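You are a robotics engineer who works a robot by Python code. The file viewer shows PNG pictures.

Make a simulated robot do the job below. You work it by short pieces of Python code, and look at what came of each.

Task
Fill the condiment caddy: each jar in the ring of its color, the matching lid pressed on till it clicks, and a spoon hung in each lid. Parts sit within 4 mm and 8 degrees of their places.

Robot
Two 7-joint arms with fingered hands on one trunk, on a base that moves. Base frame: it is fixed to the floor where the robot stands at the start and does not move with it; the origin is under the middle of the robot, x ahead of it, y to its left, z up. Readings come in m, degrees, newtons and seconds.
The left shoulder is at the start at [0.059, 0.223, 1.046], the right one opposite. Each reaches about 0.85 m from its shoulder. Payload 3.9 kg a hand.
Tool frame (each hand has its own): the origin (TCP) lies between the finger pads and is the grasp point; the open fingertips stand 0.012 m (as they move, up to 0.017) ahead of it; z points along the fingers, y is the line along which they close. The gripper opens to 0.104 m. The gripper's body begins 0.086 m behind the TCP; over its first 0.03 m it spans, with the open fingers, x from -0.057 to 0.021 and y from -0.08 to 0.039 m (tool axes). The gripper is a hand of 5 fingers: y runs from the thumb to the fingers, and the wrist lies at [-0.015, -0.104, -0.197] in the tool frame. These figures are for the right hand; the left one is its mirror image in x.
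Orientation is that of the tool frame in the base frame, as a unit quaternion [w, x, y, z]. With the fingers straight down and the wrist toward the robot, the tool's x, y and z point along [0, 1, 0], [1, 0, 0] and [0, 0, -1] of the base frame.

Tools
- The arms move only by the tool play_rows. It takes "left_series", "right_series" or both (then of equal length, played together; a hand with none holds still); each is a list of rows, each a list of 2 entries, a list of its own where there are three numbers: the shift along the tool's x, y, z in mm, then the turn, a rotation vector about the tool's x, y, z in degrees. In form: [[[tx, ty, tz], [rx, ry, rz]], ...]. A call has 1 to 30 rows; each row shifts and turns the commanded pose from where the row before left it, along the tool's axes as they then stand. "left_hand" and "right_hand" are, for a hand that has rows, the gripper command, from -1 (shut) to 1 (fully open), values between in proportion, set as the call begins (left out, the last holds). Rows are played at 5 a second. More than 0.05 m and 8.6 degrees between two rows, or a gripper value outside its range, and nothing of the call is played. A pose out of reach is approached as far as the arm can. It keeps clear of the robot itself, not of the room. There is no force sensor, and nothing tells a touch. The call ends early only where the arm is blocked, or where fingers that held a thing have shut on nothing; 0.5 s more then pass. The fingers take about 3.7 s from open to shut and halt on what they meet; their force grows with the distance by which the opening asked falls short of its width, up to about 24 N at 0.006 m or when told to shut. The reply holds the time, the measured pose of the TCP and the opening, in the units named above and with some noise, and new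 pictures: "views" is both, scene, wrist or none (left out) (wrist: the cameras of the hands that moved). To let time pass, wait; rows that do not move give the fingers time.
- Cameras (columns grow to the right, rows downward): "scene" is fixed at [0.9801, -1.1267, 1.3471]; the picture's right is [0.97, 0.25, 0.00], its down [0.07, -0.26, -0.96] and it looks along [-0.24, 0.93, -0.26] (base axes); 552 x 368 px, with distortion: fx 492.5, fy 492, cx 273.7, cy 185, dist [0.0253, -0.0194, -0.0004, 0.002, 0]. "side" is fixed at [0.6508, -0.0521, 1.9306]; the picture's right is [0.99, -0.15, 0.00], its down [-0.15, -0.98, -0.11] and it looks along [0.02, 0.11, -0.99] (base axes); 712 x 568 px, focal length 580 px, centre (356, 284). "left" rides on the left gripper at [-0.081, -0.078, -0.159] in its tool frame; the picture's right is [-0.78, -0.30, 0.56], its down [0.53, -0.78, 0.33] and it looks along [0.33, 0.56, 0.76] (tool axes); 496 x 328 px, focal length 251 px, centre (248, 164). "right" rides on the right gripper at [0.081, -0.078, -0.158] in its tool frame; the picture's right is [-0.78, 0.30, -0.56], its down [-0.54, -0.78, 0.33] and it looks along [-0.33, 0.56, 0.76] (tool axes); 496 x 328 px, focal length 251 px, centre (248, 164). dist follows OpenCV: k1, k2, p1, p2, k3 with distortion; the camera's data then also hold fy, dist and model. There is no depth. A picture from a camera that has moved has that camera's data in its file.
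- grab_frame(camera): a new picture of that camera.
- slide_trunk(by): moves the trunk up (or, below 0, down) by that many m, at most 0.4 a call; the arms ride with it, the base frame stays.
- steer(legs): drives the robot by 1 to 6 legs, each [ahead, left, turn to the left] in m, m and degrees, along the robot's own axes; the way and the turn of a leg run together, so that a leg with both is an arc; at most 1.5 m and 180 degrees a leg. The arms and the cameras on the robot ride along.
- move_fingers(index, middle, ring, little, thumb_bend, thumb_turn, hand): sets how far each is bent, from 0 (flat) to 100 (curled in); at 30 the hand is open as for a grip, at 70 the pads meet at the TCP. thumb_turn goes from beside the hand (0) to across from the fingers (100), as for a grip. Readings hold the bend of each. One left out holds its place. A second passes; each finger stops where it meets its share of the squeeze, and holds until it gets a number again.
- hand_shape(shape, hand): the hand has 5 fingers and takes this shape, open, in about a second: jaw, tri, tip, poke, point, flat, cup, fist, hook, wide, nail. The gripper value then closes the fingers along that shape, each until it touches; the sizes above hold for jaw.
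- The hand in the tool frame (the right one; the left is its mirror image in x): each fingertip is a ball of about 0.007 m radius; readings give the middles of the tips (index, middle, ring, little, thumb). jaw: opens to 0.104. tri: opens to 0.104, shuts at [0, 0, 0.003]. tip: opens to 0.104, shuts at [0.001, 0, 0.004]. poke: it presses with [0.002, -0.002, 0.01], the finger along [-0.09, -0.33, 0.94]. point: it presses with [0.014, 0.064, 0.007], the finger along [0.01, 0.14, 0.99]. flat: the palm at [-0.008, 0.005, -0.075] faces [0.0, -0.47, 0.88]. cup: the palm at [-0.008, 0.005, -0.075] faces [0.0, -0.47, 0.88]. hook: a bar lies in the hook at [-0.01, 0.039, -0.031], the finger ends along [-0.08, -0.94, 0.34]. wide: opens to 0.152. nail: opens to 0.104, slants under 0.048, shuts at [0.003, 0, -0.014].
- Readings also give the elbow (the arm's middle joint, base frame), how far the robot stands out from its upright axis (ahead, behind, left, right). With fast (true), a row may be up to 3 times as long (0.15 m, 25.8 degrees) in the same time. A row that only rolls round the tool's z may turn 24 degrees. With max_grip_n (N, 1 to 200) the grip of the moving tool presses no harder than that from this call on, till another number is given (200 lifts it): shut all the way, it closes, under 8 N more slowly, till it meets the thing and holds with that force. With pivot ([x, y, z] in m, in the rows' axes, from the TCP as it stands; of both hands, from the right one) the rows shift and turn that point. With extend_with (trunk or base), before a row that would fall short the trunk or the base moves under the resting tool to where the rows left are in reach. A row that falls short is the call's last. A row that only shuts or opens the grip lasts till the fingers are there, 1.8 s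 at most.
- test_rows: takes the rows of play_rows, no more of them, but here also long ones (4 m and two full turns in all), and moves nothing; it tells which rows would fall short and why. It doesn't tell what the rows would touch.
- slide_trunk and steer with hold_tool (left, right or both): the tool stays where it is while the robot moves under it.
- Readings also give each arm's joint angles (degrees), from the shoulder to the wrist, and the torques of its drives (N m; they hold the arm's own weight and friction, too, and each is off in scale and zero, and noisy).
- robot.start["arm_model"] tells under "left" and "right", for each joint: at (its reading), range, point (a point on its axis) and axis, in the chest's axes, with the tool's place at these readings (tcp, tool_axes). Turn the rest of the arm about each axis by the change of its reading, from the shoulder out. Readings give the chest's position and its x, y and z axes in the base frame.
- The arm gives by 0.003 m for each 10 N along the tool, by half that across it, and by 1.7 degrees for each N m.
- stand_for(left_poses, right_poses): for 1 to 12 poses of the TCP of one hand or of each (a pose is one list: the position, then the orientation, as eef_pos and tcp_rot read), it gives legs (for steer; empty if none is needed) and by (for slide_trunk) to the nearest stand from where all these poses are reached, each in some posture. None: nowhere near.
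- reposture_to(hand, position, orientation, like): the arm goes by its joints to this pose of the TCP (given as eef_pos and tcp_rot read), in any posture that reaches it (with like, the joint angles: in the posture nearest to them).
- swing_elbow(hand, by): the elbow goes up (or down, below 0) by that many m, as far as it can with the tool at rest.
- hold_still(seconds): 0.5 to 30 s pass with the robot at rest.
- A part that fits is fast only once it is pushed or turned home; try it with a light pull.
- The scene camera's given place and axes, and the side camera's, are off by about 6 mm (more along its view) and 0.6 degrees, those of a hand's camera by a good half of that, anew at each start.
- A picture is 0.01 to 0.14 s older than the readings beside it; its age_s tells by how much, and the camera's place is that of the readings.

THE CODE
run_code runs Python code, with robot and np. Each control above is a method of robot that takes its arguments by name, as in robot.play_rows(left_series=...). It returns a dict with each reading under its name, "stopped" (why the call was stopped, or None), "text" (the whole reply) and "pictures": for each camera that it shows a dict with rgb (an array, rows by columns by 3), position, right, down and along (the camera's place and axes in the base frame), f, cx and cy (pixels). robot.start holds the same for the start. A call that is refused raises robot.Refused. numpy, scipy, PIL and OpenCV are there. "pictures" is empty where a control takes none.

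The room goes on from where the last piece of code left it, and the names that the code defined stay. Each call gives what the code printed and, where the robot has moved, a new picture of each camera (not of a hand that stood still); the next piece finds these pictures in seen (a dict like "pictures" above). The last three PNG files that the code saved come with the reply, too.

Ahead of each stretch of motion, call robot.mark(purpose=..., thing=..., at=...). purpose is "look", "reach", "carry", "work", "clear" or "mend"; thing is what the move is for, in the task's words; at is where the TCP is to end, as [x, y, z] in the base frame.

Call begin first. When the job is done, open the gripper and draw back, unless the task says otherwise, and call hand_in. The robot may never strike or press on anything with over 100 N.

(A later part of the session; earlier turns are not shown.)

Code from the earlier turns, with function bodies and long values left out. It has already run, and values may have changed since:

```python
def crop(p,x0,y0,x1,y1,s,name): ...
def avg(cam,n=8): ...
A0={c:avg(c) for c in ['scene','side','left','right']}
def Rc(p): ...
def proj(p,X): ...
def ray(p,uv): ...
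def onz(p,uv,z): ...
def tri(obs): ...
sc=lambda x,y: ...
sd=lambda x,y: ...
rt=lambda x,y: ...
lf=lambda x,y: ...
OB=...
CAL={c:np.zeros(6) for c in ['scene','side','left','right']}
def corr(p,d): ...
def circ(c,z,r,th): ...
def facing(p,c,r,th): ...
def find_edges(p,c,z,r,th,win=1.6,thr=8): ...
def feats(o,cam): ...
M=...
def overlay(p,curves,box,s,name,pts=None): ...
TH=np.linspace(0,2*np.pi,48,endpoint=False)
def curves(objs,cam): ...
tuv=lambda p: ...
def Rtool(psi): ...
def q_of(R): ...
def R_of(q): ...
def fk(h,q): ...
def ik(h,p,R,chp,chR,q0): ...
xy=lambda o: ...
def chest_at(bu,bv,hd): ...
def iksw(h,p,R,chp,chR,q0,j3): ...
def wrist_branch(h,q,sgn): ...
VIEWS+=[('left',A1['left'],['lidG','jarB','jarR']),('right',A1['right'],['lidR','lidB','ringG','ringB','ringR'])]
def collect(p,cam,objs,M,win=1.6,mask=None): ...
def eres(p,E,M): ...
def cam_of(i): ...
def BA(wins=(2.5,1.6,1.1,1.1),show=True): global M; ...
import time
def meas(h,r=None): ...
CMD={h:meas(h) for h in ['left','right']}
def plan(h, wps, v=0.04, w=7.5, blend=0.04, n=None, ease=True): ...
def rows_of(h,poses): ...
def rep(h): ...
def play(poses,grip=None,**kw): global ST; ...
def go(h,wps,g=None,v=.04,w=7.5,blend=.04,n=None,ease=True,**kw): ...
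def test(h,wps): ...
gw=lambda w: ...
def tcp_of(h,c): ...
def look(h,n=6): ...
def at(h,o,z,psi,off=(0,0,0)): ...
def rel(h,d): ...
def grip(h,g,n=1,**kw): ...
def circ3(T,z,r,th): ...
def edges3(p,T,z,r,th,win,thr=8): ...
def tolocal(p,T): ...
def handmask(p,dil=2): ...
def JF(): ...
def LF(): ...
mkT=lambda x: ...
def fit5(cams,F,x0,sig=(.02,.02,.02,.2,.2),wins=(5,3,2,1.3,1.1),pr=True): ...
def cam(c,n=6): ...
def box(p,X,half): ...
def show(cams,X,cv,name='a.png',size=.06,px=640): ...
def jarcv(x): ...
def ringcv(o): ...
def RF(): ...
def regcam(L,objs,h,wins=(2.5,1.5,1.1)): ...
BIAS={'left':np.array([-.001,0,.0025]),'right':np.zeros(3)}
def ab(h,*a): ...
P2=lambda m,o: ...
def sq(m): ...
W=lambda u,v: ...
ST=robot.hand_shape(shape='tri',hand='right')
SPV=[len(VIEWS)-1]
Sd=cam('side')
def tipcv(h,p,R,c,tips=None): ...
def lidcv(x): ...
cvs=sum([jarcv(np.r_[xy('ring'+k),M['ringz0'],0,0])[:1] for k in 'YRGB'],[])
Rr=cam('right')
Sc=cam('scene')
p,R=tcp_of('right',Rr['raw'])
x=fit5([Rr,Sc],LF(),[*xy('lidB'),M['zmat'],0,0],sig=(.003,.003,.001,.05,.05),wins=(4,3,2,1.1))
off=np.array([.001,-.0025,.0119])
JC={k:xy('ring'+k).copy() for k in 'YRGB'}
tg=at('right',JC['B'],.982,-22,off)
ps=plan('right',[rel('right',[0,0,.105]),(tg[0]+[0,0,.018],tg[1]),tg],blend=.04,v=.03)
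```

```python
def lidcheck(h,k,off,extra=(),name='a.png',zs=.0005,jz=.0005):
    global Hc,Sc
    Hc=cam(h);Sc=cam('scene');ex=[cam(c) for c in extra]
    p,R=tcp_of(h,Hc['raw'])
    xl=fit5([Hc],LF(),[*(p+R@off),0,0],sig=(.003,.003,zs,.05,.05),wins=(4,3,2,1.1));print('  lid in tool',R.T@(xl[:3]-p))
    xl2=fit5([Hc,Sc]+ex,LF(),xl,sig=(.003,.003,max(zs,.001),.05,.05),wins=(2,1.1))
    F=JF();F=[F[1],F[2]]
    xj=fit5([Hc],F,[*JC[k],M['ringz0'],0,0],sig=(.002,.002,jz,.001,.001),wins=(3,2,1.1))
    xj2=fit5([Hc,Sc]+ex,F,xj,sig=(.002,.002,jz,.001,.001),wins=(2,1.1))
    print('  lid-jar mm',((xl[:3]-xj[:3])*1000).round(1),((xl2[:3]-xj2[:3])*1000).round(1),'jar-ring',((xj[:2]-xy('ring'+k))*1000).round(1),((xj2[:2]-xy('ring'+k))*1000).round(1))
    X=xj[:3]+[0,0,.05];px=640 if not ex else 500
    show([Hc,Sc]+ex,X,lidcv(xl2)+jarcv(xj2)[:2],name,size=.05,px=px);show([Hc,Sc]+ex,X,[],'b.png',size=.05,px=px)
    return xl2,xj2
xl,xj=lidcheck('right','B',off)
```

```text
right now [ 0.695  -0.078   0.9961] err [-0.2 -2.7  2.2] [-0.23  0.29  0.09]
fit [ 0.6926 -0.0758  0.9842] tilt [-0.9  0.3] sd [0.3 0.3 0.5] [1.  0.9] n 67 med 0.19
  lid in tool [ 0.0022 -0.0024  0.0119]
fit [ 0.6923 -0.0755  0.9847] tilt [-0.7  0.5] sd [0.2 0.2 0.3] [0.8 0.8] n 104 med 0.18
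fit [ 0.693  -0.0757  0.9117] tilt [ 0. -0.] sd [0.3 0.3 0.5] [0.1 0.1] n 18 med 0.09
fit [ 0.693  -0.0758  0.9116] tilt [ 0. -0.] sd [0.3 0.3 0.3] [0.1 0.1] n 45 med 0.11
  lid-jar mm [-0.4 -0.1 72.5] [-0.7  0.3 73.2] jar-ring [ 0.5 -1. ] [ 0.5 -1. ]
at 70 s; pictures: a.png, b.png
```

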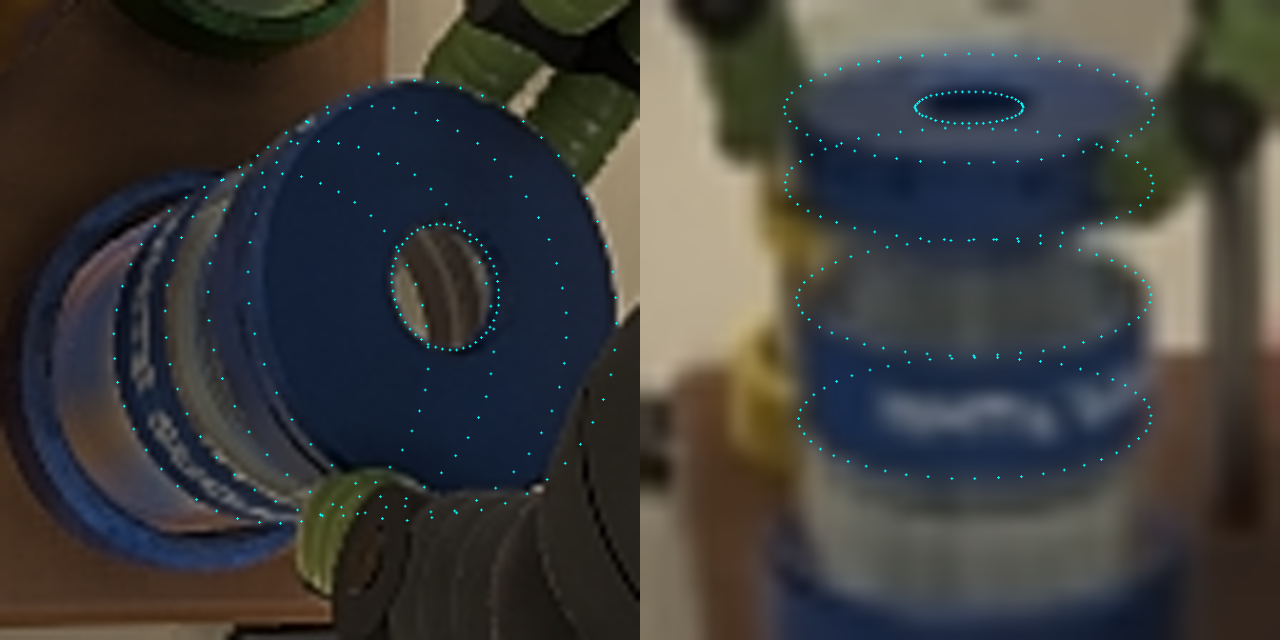

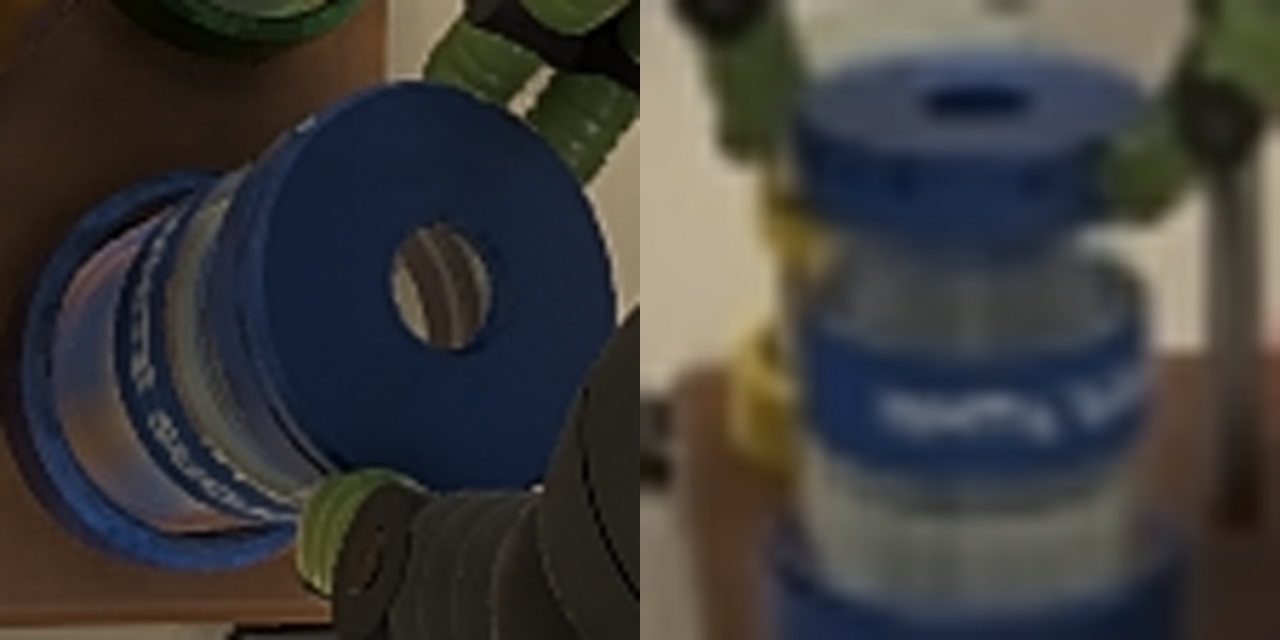

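```python
def jac(h,q):
    q=np.array(q,float);p0,R0,_=fk(h,q);Cr=np.array(ST['chest axes']).T;Jm=[]
    for i in range(7):
        d=q.copy();d[i]+=.01;p1,R1,_=fk(h,d);Jm.append(Cr@(p1-p0)/np.radians(.01))
    return np.array(Jm)
TAU0={}
def tare(h): TAU0[h]=np.array(ST[h+'_joint torques'])
def force(h):
    w=1/np.array([.6,.6,.4,.4,.12,.12,.08]);F=np.linalg.lstsq(jac(h,ST[h+'_joint angles'])*w[:,None],-(np.array(ST[h+'_joint torques'])-TAU0[h])*w,rcond=None)[0];print('   force on hand',F.round(1));return F
JC['B']=xy('ringB')+[.0005,-.0005]
tare('right')
go('right',[rel('right',[.0006,-.0007,-.013])],v=.005)
force('right');time.sleep(.3)
xl,xj=lidcheck('right','B',np.array([.002,-.0024,.0119]))
```

```text
right t 71.2 pos [ 0.6936 -0.0785  0.9814] err mm [-2.2 -2.5  0.5] rot err [-0.24  0.41  0.22] grip 0.0432 stopped None
   q [82.9, 26.6, -96.7, 116.7, -134.1, 98.6, -67.9] tau [14.61, -0.62, 4.67, 1.25, -0.82, 0.49, -0.07] elbow [0.6795, -0.3784, 1.2154]
   tips [[0.0086, 0.03, 0.0039], [-0.0091, 0.0292, 0.0038], [-0.0254, -0.0039, -0.0658], [-0.0368, -0.0064, -0.0704], [0.0014, -0.0328, 0.0034]] [52.0, 54.0, 100.0, 100.0, 55.0, 100.0]
   force on hand [-0.3 -0.1  0.5]
right now [ 0.6936 -0.0758  0.9813] err [-2.2  0.2  0.4] [-0.14  0.32  0.26]
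fit [ 0.691  -0.0734  0.9694] tilt [-1.3 -0.7] sd [0.3 0.3 0.5] [1.2 1.2] n 61 med 0.27
  lid in tool [ 0.0024 -0.0026  0.0118]
fit [ 0.6909 -0.0733  0.9696] tilt [-0.8 -1. ] sd [0.3 0.3 0.4] [1. 1.] n 105 med 0.29
fit [ 0.6916 -0.0727  0.9116] tilt [-0. -0.] sd [0.3 0.3 0.5] [0.1 0.1] n 26 med 0.28
fit [ 0.6916 -0.0727  0.9114] tilt [-0. -0.] sd [0.3 0.3 0.4] [0.1 0.1] n 51 med 0.46
  lid-jar mm [-0.6 -0.7 57.9] [-0.7 -0.6 58.2] jar-ring [-0.9  2.1] [-0.9  2. ]
at 71 s; pictures: scene, right, side, a.png, b.png
```

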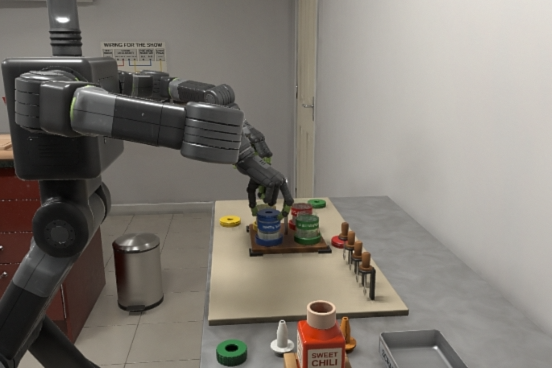

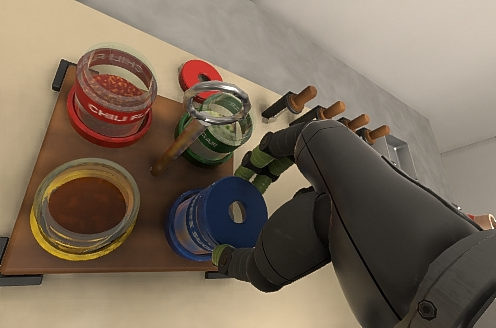

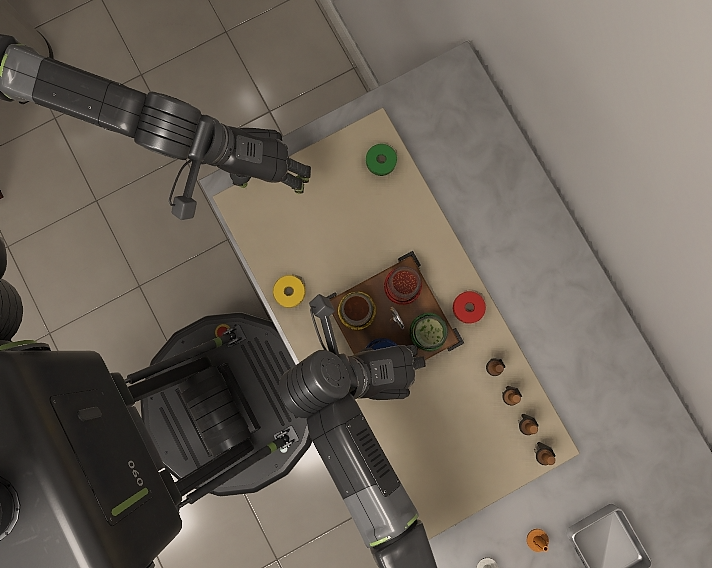

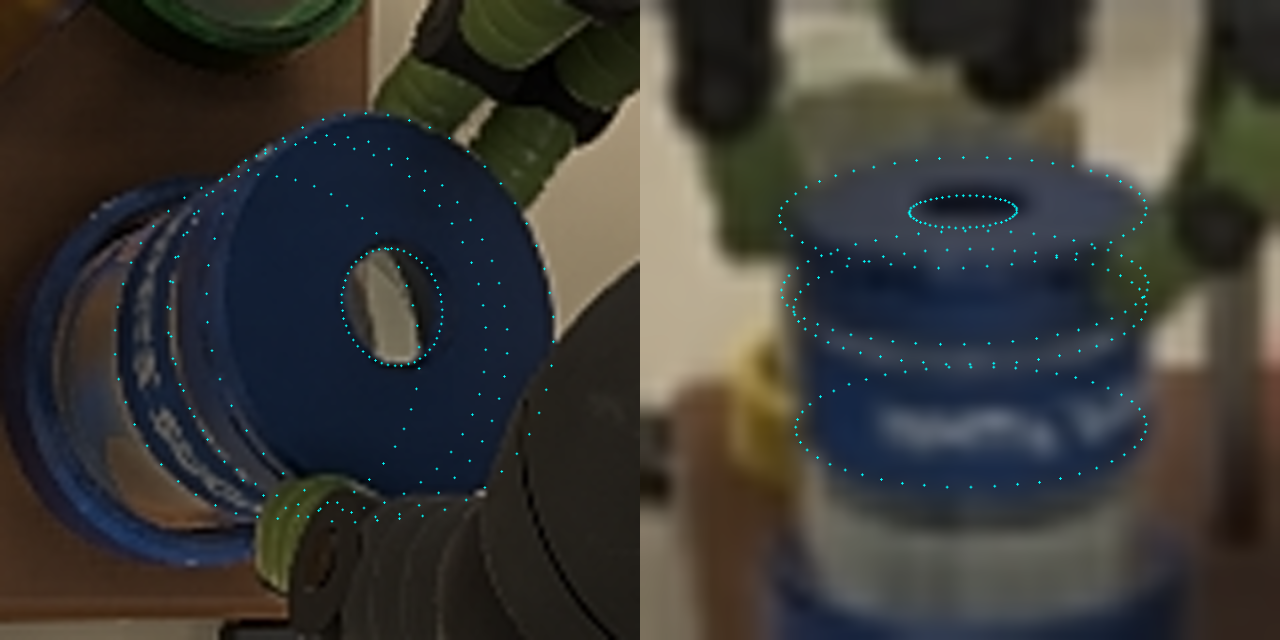

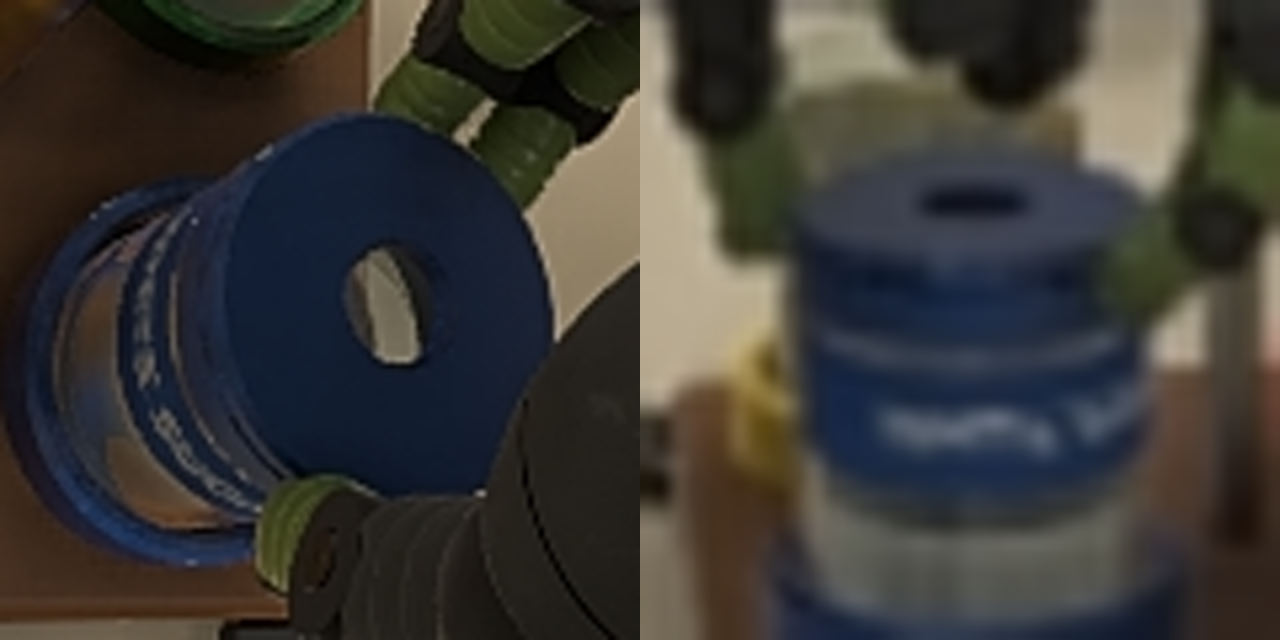

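```python
robot.mark(purpose="work",thing="blue lid",at=rel('right',[0,0,-.003])[0].tolist())
tare('right')
go('right',[rel('right',[.001,0,-.007])],n=3,ease=False)
force('right');time.sleep(.2)
xl,xj=lidcheck('right','B',np.array([.002,-.0024,.0119]),zs=.002)
```

```text
right t 72.1 pos [ 0.6956 -0.0778  0.9791] err mm [-1.2 -1.8  5.2] rot err [ 0.08 -0.08  0.22] grip 0.043 stopped None
   q [82.6, 26.5, -97.0, 116.3, -134.8, 98.3, -67.8] tau [11.13, -0.67, 1.89, 0.55, -0.43, 0.12, -0.06] elbow [0.681, -0.3757, 1.2146]
   tips [[0.0086, 0.03, 0.0039], [-0.0082, 0.0291, 0.0028], [-0.0254, -0.0039, -0.0658], [-0.0368, -0.0064, -0.0704], [-0.0005, -0.0337, 0.0029]] [53.0, 54.0, 100.0, 100.0, 55.0, 100.0]
   force on hand [-2.2 -1.5  9.5]
right now [ 0.695  -0.0757  0.9809] err [-1.9  0.3  7. ] [ 0.08 -0.05  0.22]
fit [ 0.6908 -0.0723  0.9712] tilt [-3.1 -4.1] sd [0.6 0.5 1.1] [1.6 1.7] n 65 med 0.27
  lid in tool [ 0.0032 -0.0043  0.0098]
fit [ 0.6914 -0.0728  0.97  ] tilt [-5.  -5.8] sd [0.4 0.3 0.6] [1.2 1.5] n 89 med 0.28
fit [ 0.6929 -0.0737  0.9116] tilt [-0. -0.] sd [0.3 0.3 0.5] [0.1 0.1] n 37 med 0.17
fit [ 0.6929 -0.0737  0.9115] tilt [-0. -0.] sd [0.3 0.3 0.4] [0.1 0.1] n 59 med 0.28
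  lid-jar mm [-2.1  1.4 59.5] [-1.5  0.9 58.5] jar-ring [0.4 1.1] [0.4 1.1]
at 72 s; pictures: scene, side, a.png, b.png
```

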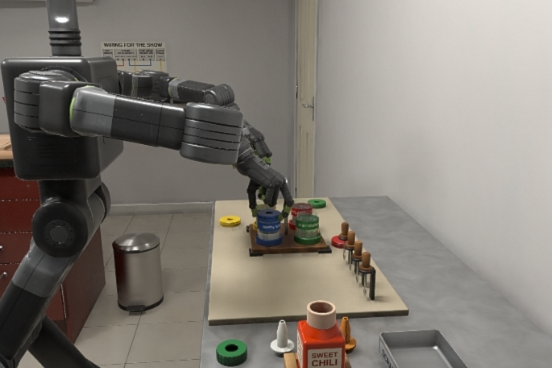

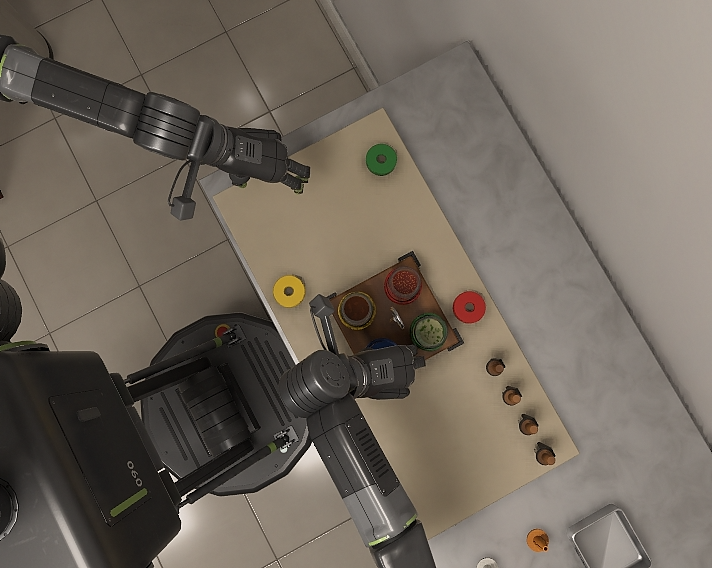

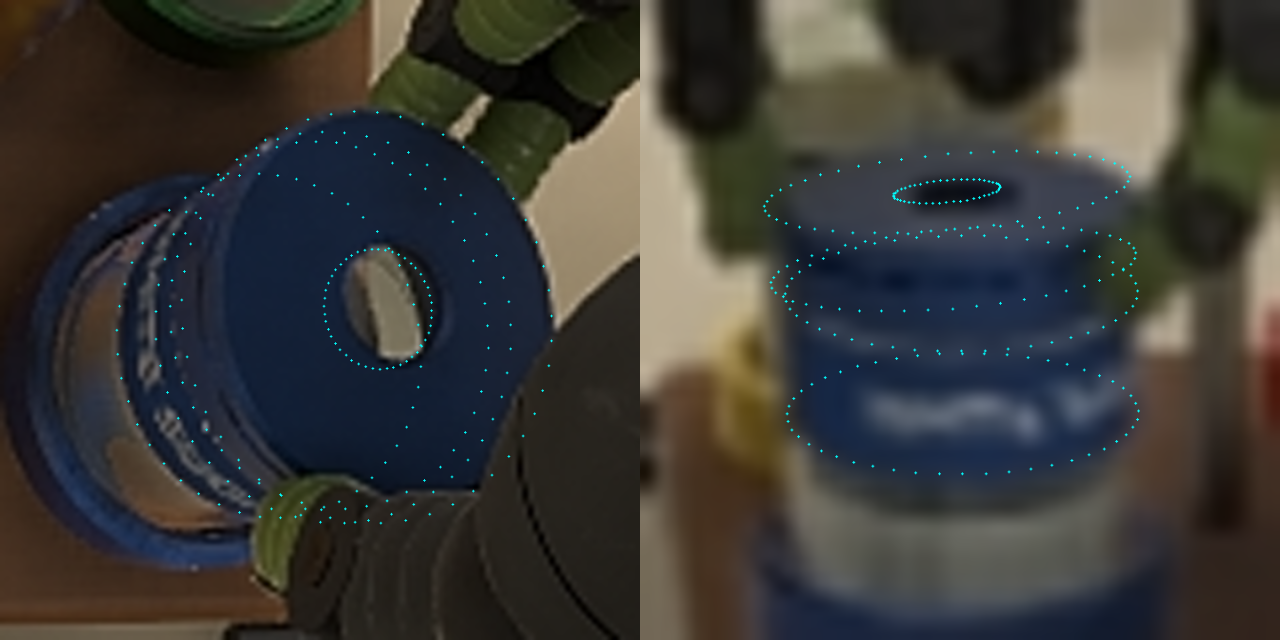

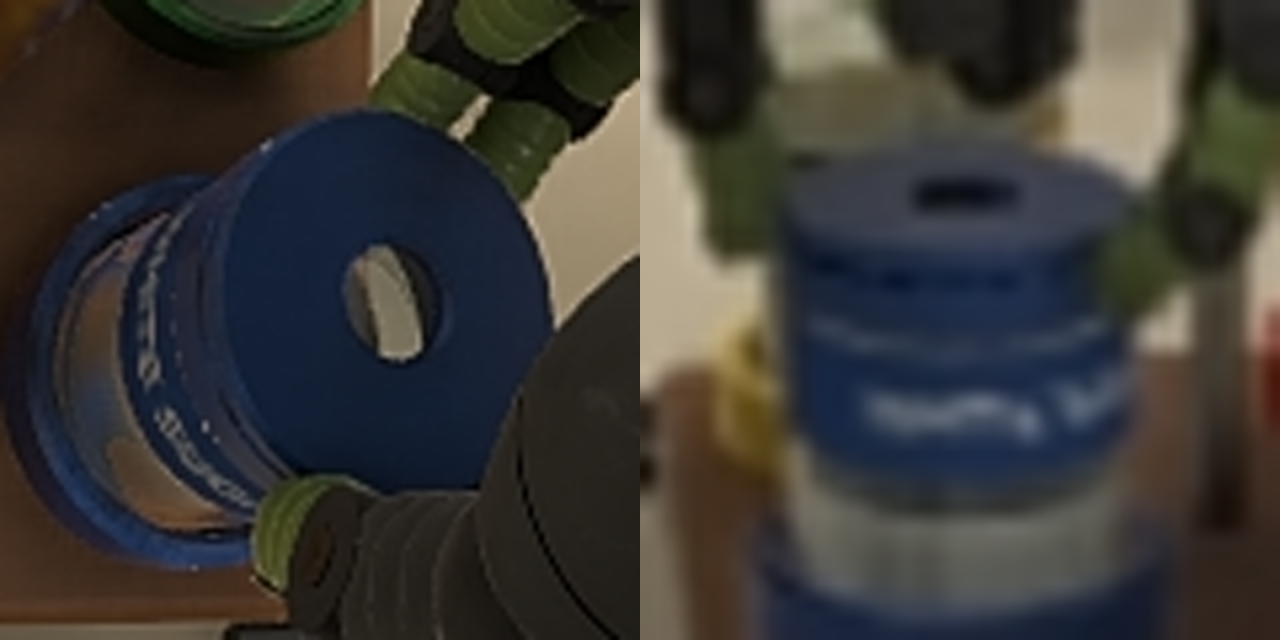

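```python
H10,S10=Hc,Sc
go('right',[rel('right',[0,0,-.006])],n=2,ease=False)
force('right');time.sleep(.2)
Hc=cam('right');Sc=cam('scene');H20,S20=Hc,Sc
X=np.r_[JC['B'],.962]
show([H10,S10],X,[],'a.png',size=.05);show([Hc,Sc],X,[],'b.png',size=.05)
```

```text
right t 72.7 pos [ 0.6955 -0.0763  0.979 ] err mm [-1.3 -0.3 11.1] rot err [ 0.16 -0.33  0.06] grip 0.043 stopped None
   q [82.4, 26.4, -97.1, 116.1, -135.3, 98.2, -67.7] tau [7.22, -1.36, -0.59, 0.11, 0.34, -0.62, -0.13] elbow [0.6815, -0.3781, 1.2118]
   tips [[0.0086, 0.03, 0.0039], [-0.0091, 0.0288, 0.0031], [-0.0254, -0.0039, -0.0658], [-0.0368, -0.0064, -0.0704], [0.0011, -0.034, 0.003]] [53.0, 54.0, 100.0, 100.0, 55.0, 100.0]
   force on hand [-2.5 -3.8 19.3]
right now [ 0.6947 -0.0764  0.979 ] err [-2.2 -0.4 11.1] [ 0.14 -0.19  0.08]
at 73 s; pictures: scene, side, a.png, b.png
```

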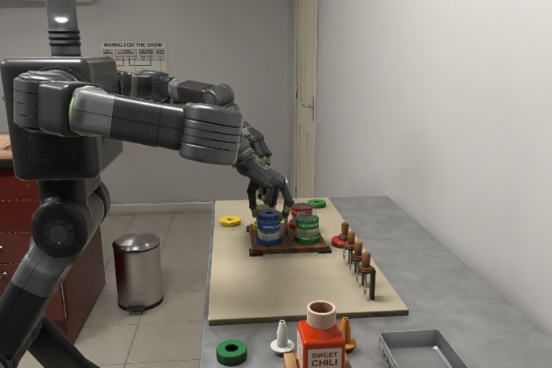

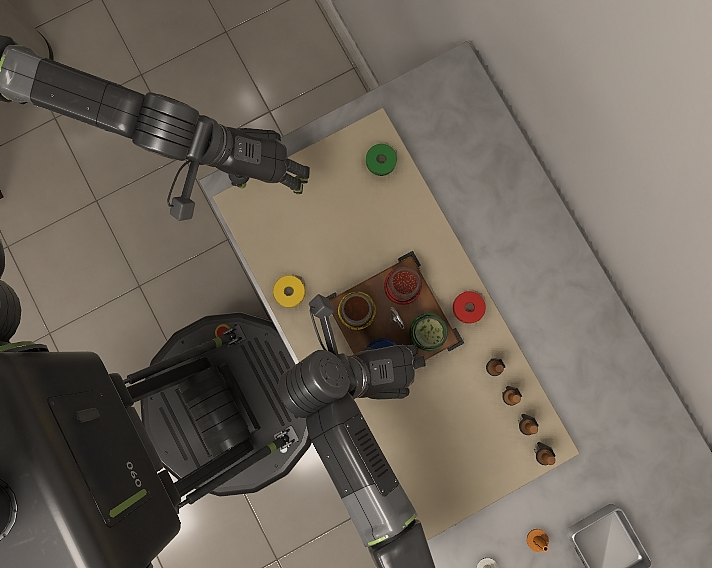

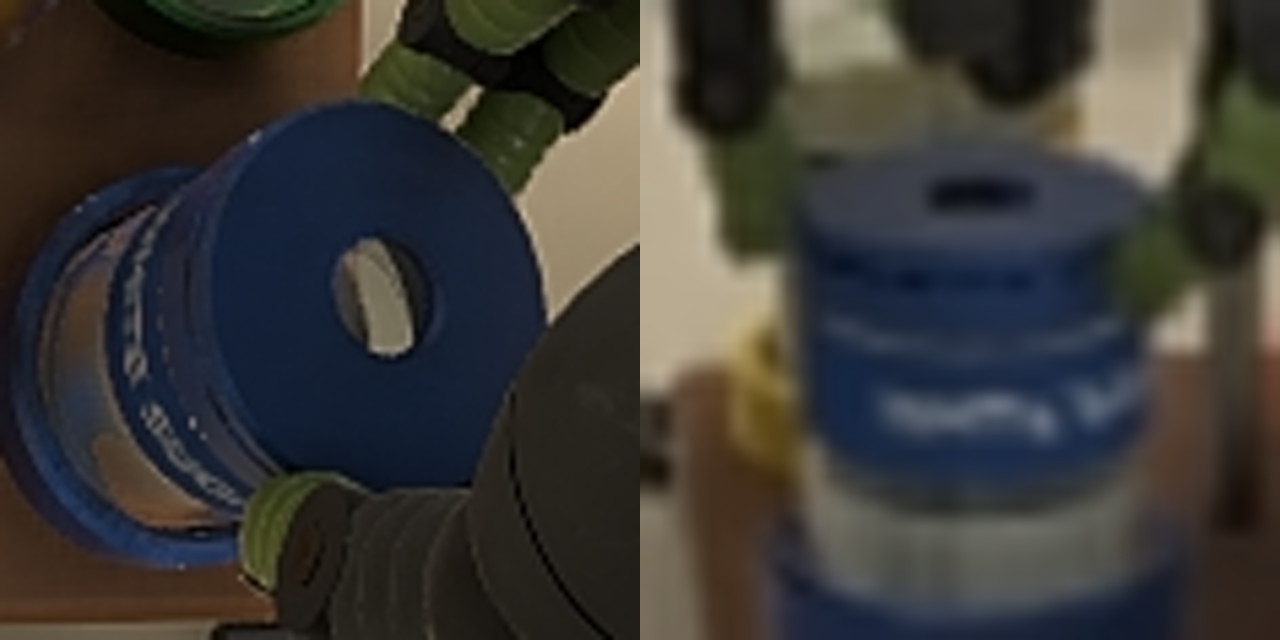

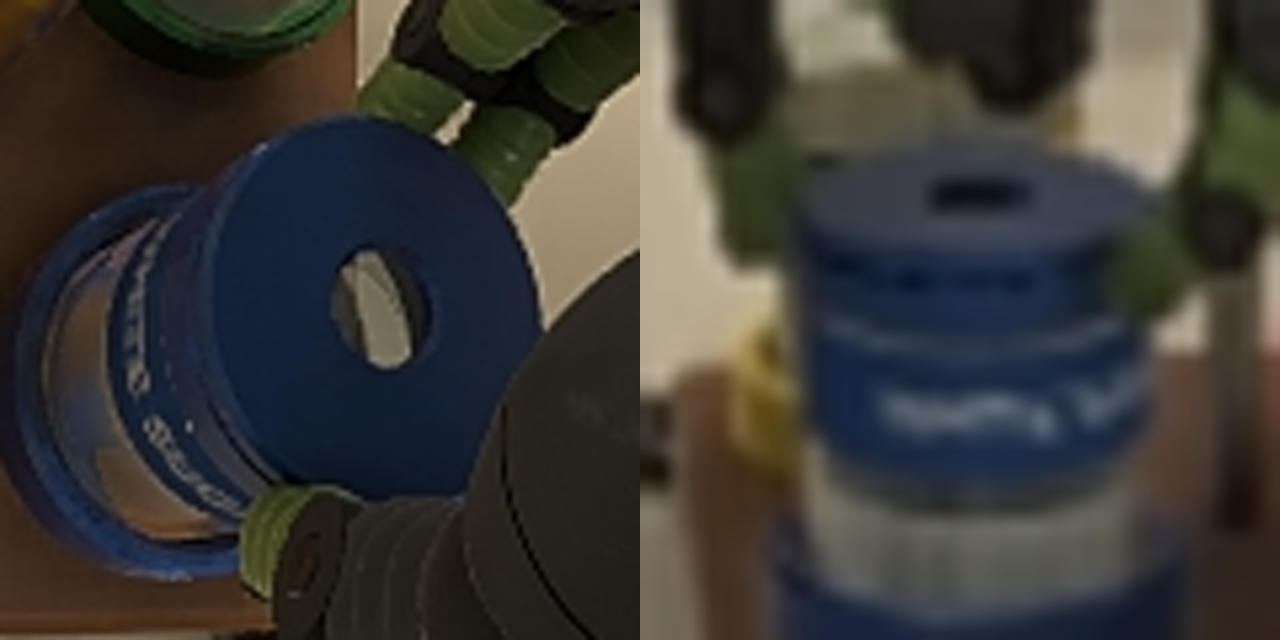

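```python
p0,R=CMD['right']
go('right',[([p0[0]-.0005,p0[1],.9845],R)],n=3,ease=False)
force('right');time.sleep(.3)
Hc=cam('right');Sc=cam('scene')
show([S20,Sc],X,[],'a.png',size=.05);show([H20,Hc],X,[],'b.png',size=.05)
```

```text
right t 73.7 pos [ 0.695  -0.0761  0.9844] err mm [-1.3 -0.1 -0.1] rot err [-0.16  0.16  0.22] grip 0.0428 stopped None
   q [83.2, 26.4, -96.5, 116.7, -133.9, 98.9, -67.9] tau [15.32, 0.32, 4.81, 1.5, -0.95, 0.48, -0.12] elbow [0.6798, -0.3794, 1.2163]
   tips [[0.0086, 0.03, 0.0039], [-0.0081, 0.0291, 0.003], [-0.0254, -0.0039, -0.0658], [-0.0368, -0.0064, -0.0704], [0.0011, -0.034, 0.003]] [53.0, 54.0, 100.0, 100.0, 55.0, 100.0]
   force on hand [-0.2  0.1 -0.9]
right now [ 0.6941 -0.0758  0.9851] err [-2.3  0.2  0.6] [-0.16  0.25  0.17]
at 74 s; pictures: scene, right, side, a.png, b.png
```

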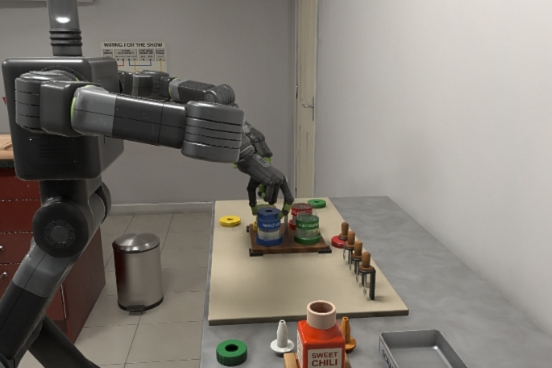

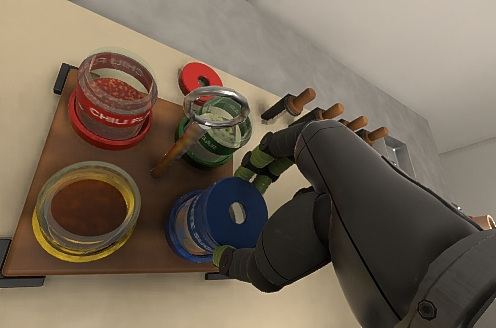

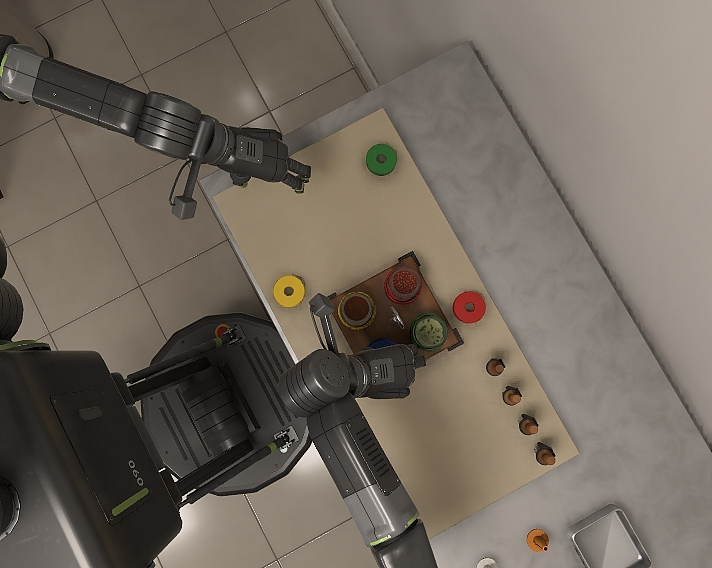

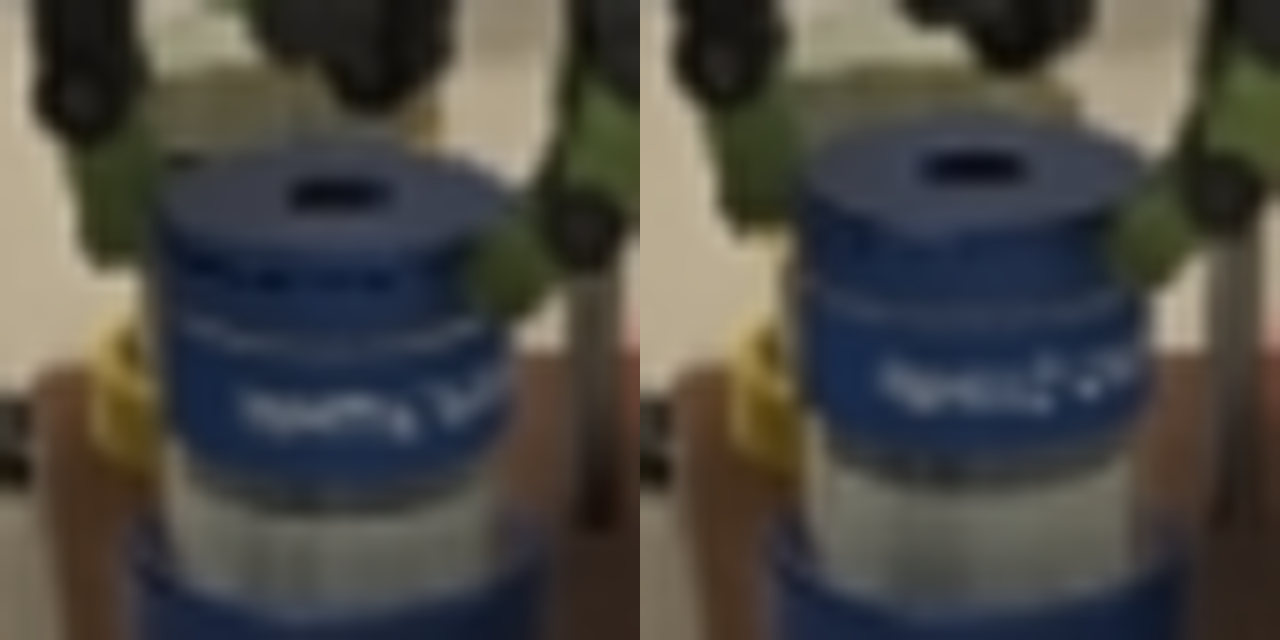

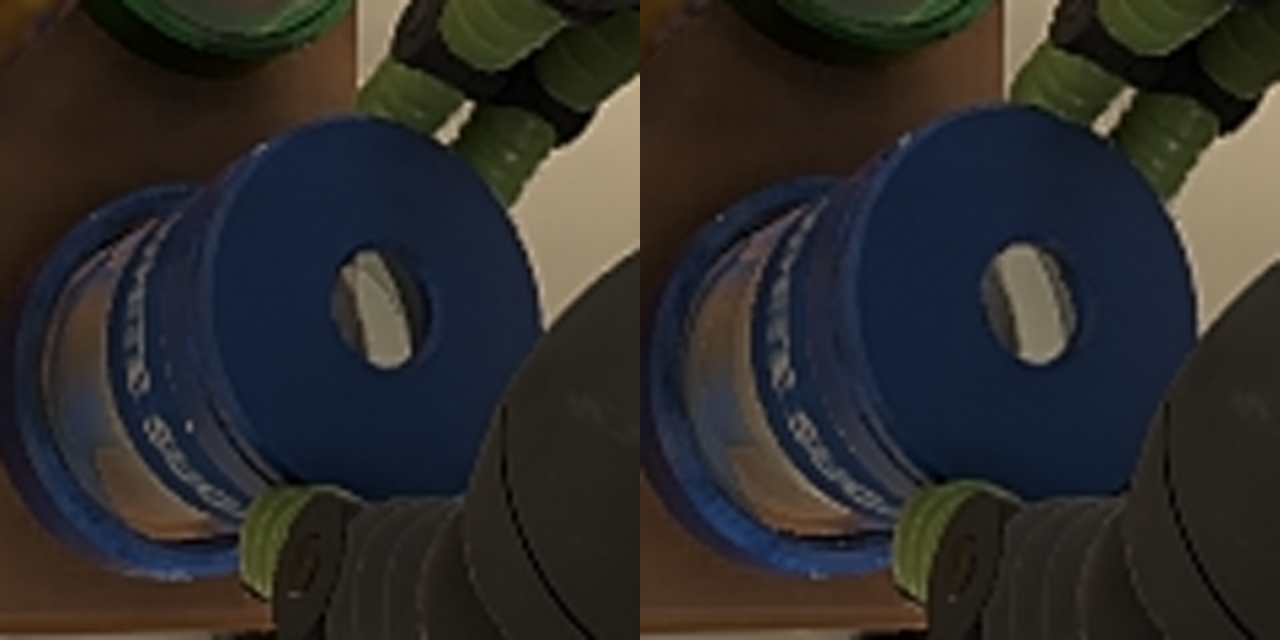

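```python
p0,R=CMD['right']
go('right',[([p0[0],p0[1]-.0003,.978],R)],n=2,ease=False)
for i in range(4):
    k='sp%d'%(i+1);M[k+'x'],M[k+'y'],M['spz']=tri([(corr(A0[c],CAL[c]),np.array(uv)) for c,uv in OB[k].items()])[0];print(xy(k),M['spz'])
pk=at('right','sp4',1.018,5)
robot.mark(purpose="clear",thing="blue lid",at=pk[0].tolist())
grip('right',gw(.068))
go('right',[rel('right',[0,0,.05]),at('right',W(.0,-.16),1.03,-10),at('right','sp4',1.03,5),pk],g=gw(.066),blend=.025,v=.036)
robot.mark(purpose="reach",thing="green lid",at=at('left','lidG',.9074,-55)[0].tolist())
BIAS['left']=np.array([-.0012,-.0007,.002])
go('left',[at('left','lidG',.965,-55,(0,-.002,0)),ab('left','lidG',.925,-55,(0,-.002,0))],g=gw(.072),blend=.03,v=.036)
```

```text
right t 74.2 pos [ 0.6965 -0.0767  0.9802] err mm [ 0.2 -0.4  2.2] rot err [-0.16  0.16  0.22] grip 0.0428 stopped None
   q [82.8, 26.4, -96.9, 116.4, -134.5, 98.4, -67.8] tau [13.58, -1.21, 3.98, 1.04, -0.74, 0.2, -0.09] elbow [0.6807, -0.3776, 1.2153]
   tips [[0.0086, 0.03, 0.0039], [-0.0081, 0.0291, 0.003], [-0.0254, -0.0039, -0.0658], [-0.0368, -0.0064, -0.0704], [0.0011, -0.034, 0.003]] [53.0, 54.0, 100.0, 100.0, 55.0, 100.0]
[ 0.8739 -0.1177] 0.9862435846469952
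[ 0.8928 -0.1691] 0.9857558170991471
[ 0.9115 -0.2205] 0.9855883001381545
[ 0.9303 -0.2719] 0.9853431927103617
right t 75.7 pos [ 0.6947 -0.0762  0.98  ] err mm [-1.6  0.1  2. ] rot err [-0.16  0.16  0.22] grip 0.0681 stopped None
   q [82.7, 26.4, -97.0, 116.4, -134.6, 98.4, -67.7] tau [14.67, -0.76, 4.61, 1.28, -0.79, 0.52, -0.1] elbow [0.6818, -0.3784, 1.2129]
   tips [[0.0088, 0.0417, 0.0036], [-0.0088, 0.0406, 0.0042], [-0.0245, -0.007, -0.0575], [-0.0364, -0.0082, -0.0635], [0.0002, -0.0431, 0.0036]] [43.0, 44.0, 96.0, 97.0, 44.0, 99.0]
right t 79.2 pos [ 0.9324 -0.2709  1.0162] err mm [ 2.1  1.  -1.8] rot err [-0.06 -0.1   0.16] grip 0.0656 stopped None
   q [86.5, 57.3, -91.9, 85.3, -109.2, 51.4, -150.0] tau [14.84, -0.03, 5.56, 0.67, -0.47, -0.34, -0.06] elbow [0.6263, -0.5427, 1.2424]
   tips [[0.0096, 0.0404, 0.0041], [-0.0091, 0.0397, 0.004], [-0.025, -0.0069, -0.0558], [-0.0362, -0.0082, -0.0622], [-0.0001, -0.0407, 0.0037]] [45.0, 45.0, 95.0, 96.0, 45.0, 99.0]
left t 82.0 pos [0.7477 0.2797 0.9254] err mm [-1.9  0.1  2.4] rot err [-0.05  0.1   0.28] grip 0.0735 stopped None
   q [73.3, 39.7, -83.8, 59.3, 107.8, -51.0, -46.9] tau [18.97, 1.04, 7.13, 1.84, 0.44, 0.54, 0.01] elbow [0.3737, 0.3275, 1.1815]
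   tips [[-0.0088, 0.0423, 0.0039], [0.0093, 0.043, 0.0035], [0.0253, -0.0073, -0.0556], [0.0355, -0.0084, -0.0628], [0.0003, -0.0442, 0.0033]] [42.0, 42.0, 95.0, 96.0, 41.0, 99.0]
at 82 s; pictures: scene, right, left, side
```

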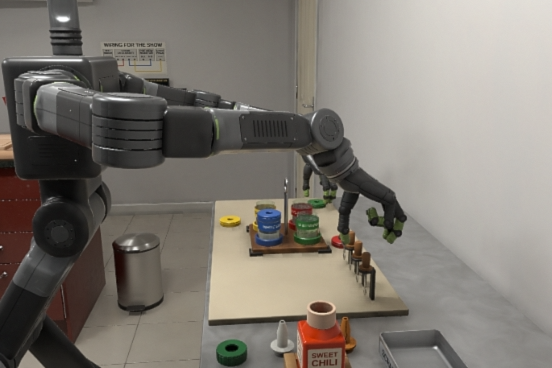

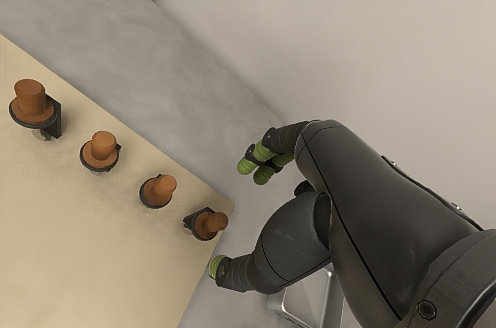

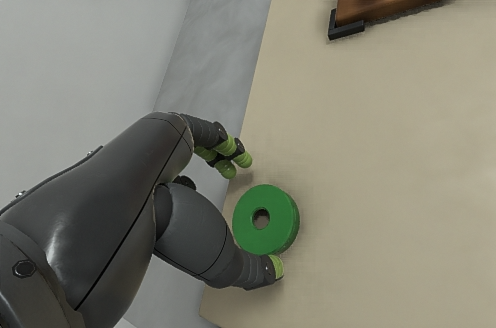

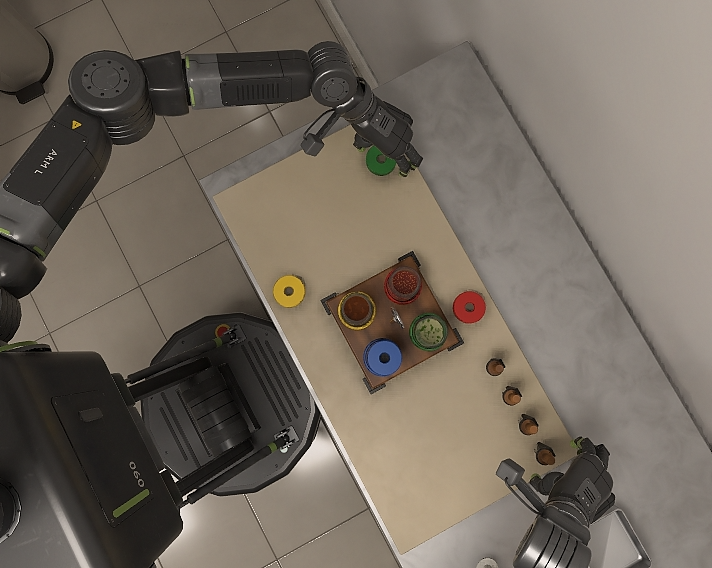

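```python
L=cam('left');Sc=cam('scene');Sd=cam('side');Rr=cam('right')
p,R=tcp_of('left',L['raw'])
x=fit5([L],LF(),[*xy('lidG'),M['zmat'],0,0],sig=(.003,.003,.0005,.002,.002),wins=(3,2,1.1));print(xy('lidG'),'in tool',R.T@(x[:3]-p))
show([L,Sc],x[:3]+[0,0,.015],lidcv(x)+tipcv('left',p,R,L),'a.png',size=.065)
xb=fit5([Sd,Sc],[LF()[0],LF()[2],LF()[3]],[*JC['B'],.969,0,0],sig=(.003,.003,.003,.002,.002),wins=(3,2,1.1));print(xb[:2]-xy('ringB'))
show([Sd,Sc],xb[:3]-[0,0,.015],lidcv(xb),'b.png',size=.065)
```

```text
left now [0.7483 0.2786 0.9251] err [-1.3 -1.   2.1] [0.01 0.21 0.08]
right now [ 0.9314 -0.2701  1.0176] err [ 1.2  1.8 -0.4] [ 0.11 -0.06  0.16]
fit [0.7464 0.2814 0.8958] tilt [ 0. -0.] sd [0.3 0.1 0.4] [0.1 0.1] n 107 med 0.18
[0.7468 0.28  ] in tool [ 0.0013 -0.0031  0.0293]
fit [ 0.6932 -0.0748  0.9701] tilt [0. 0.] sd [0.3 0.3 0.5] [0.1 0.1] n 99 med 0.29
[ 0.0007 -0.0001]
at 82 s; pictures: a.png, b.png
```

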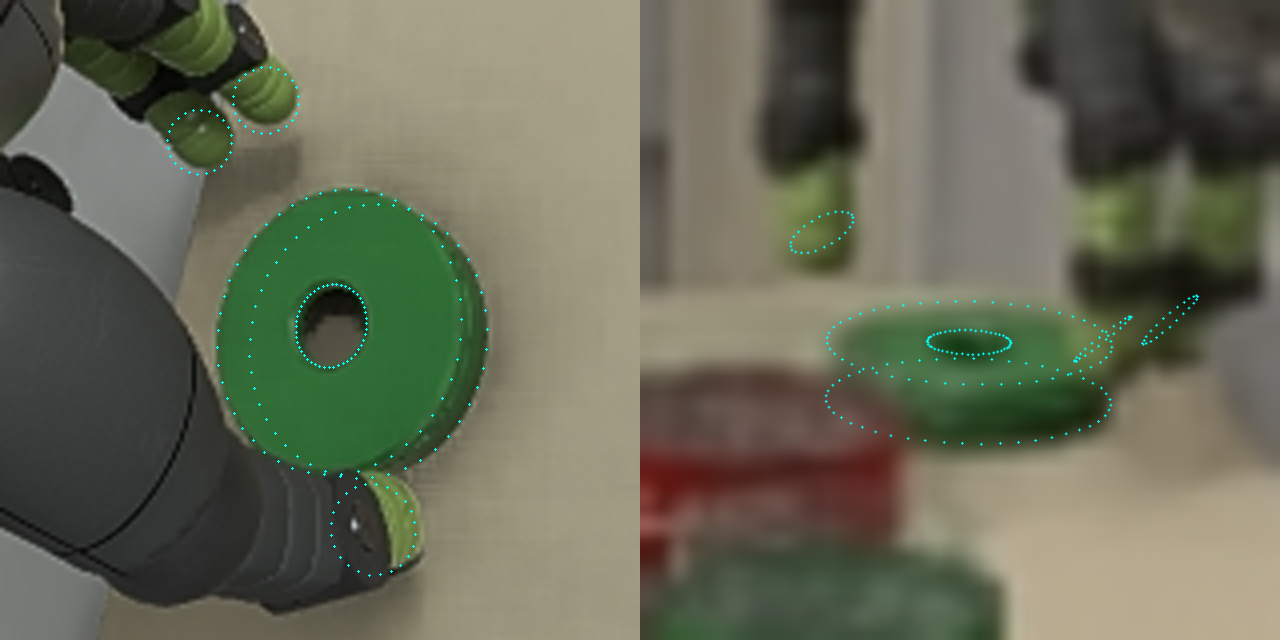

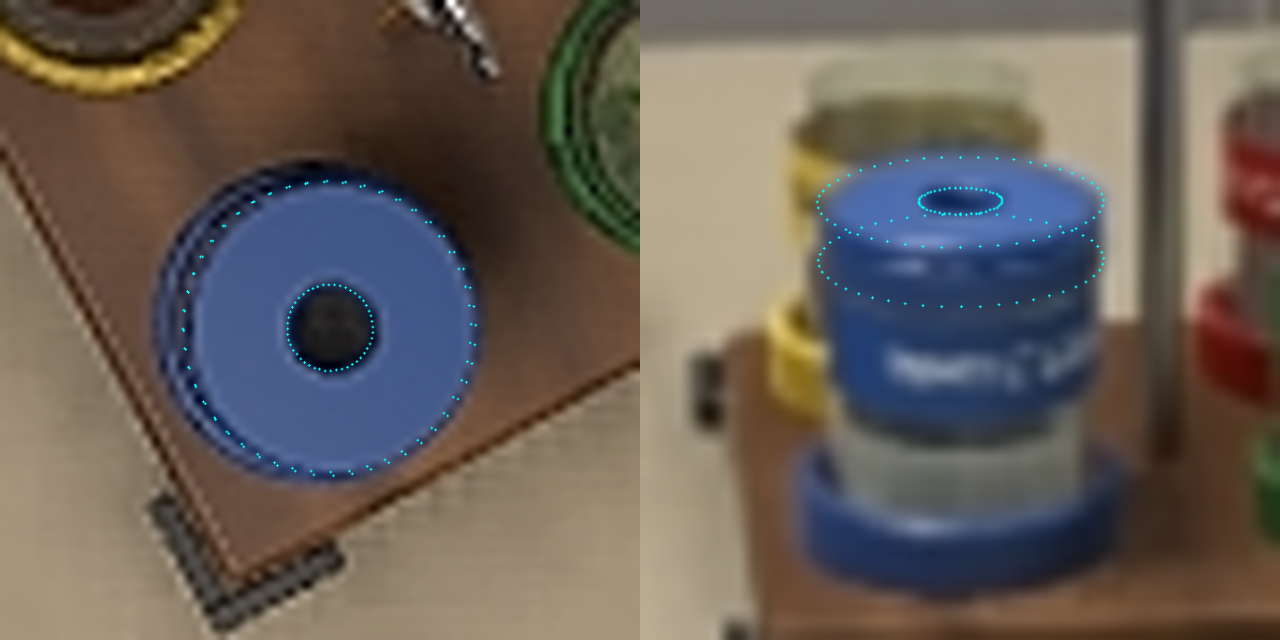

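```python
JC['B']=xb[:2].copy();RrP=Rr;ScP=Sc
go('left',[rel('left',[0,.001,-.018])],g=gw(.068),v=.012)
grip('left',-1,max_grip_n=24)
L=cam('left',2);p=(meas('left')[0]+tcp_of('left',L['raw'])[0])/2
off=np.array([0,-.0025,p[2]-M['zmat']]);print(off)
assert ST['left_grip_width']>.04 and off[2]<.0145
tg=ab('left',JC['G'],.983,-90,off)
ps=plan('left',[rel('left',[0,0,.105]),at('left',W(.07,.05),1.012,-85),(tg[0]+[0,0,.016],tg[1]),tg],blend=.05,v=.034)
print([(tuv(p).round(3).tolist(),float(p[2].round(3))) for p,R in ps])
r=test('left',ps+[(tg[0]+[0,0,-.03],tg[1])]);assert 'every row is in reach' in r['text']
robot.mark(purpose="carry",thing="green lid",at=at('left',JC['G'],.969,-90,off)[0].tolist())
play({'left':ps})
```

```text
left t 83.0 pos [0.7493 0.2808 0.9065] err mm [-0.3  0.2  1.5] rot err [-0.05  0.1   0.28] grip 0.0688 stopped None
   q [71.3, 38.6, -83.0, 57.0, 108.1, -50.2, -49.2] tau [18.4, 0.75, 6.92, 2.18, 0.42, 0.67, 0.03] elbow [0.3738, 0.3228, 1.1715]
   tips [[-0.0089, 0.0413, 0.0033], [0.0086, 0.0416, 0.0038], [0.0253, -0.0073, -0.0556], [0.0355, -0.0084, -0.0628], [-0.0003, -0.0414, 0.0028]] [44.0, 44.0, 95.0, 96.0, 43.0, 99.0]
left t 84.7 pos [0.7492 0.2808 0.9064] err mm [-0.4  0.2  1.4] rot err [-0.05  0.1   0.28] grip 0.0442 stopped None
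   q [71.3, 38.6, -83.1, 57.0, 108.1, -50.2, -49.2] tau [18.66, 1.09, 6.77, 2.2, 0.4, 0.62, 0.04] elbow [0.3738, 0.3228, 1.1715]
   tips [[-0.0096, 0.0285, 0.004], [0.0074, 0.0299, 0.0036], [0.0251, -0.0072, -0.0611], [0.0361, -0.0075, -0.0658], [0.0001, -0.0341, 0.0026]] [53.0, 53.0, 99.0, 100.0, 54.0, 100.0]
left now [0.7485 0.2796 0.9068] err [-1.1 -1.   1.8] [-0.06  0.11  0.13]
[ 0.     -0.0025  0.0112]
[([0.13, 0.268], 0.917), ([0.13, 0.268], 0.942), ([0.129, 0.267], 0.974), ([0.125, 0.252], 1.001), ([0.117, 0.224], 1.01), ([0.109, 0.193], 1.011), ([0.101, 0.162], 1.011), ([0.092, 0.131], 1.011), ([0.084, 0.101], 1.012), ([0.076, 0.07], 1.012), ([0.068, 0.039], 1.011), ([0.061, 0.008], 1.01), ([0.053, -0.023], 1.009), ([0.048, -0.046], 1.003), ([0.048, -0.049], 0.992)]
every row is in reach
left fingertips at the last pose, as now bent (base frame): [[0.781, -0.076, 0.96], [0.798, -0.071, 0.96], [0.801, -0.03, 1.025], [0.811, -0.027, 1.031], [0.768, -0.013, 0.961]]
left t 88.2 pos [ 0.7805 -0.0447  0.997 ] err mm [-0.5  0.5  4.8] rot err [-0.13  0.09  0.17] grip 0.0435 stopped None
   q [81.5, 10.3, -86.5, 63.2, 106.7, -59.3, -44.5] tau [20.06, -1.05, 7.17, 2.44, 0.36, 0.76, 0.1] elbow [0.4903, 0.2055, 1.2073]
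   tips [[-0.0096, 0.0285, 0.004], [0.0074, 0.0299, 0.0036], [0.0263, -0.0054, -0.0649], [0.0367, -0.0069, -0.0698], [0.0001, -0.0341, 0.0026]] [53.0, 53.0, 100.0, 100.0, 54.0, 100.0]
at 88 s; pictures: scene, left, side
```

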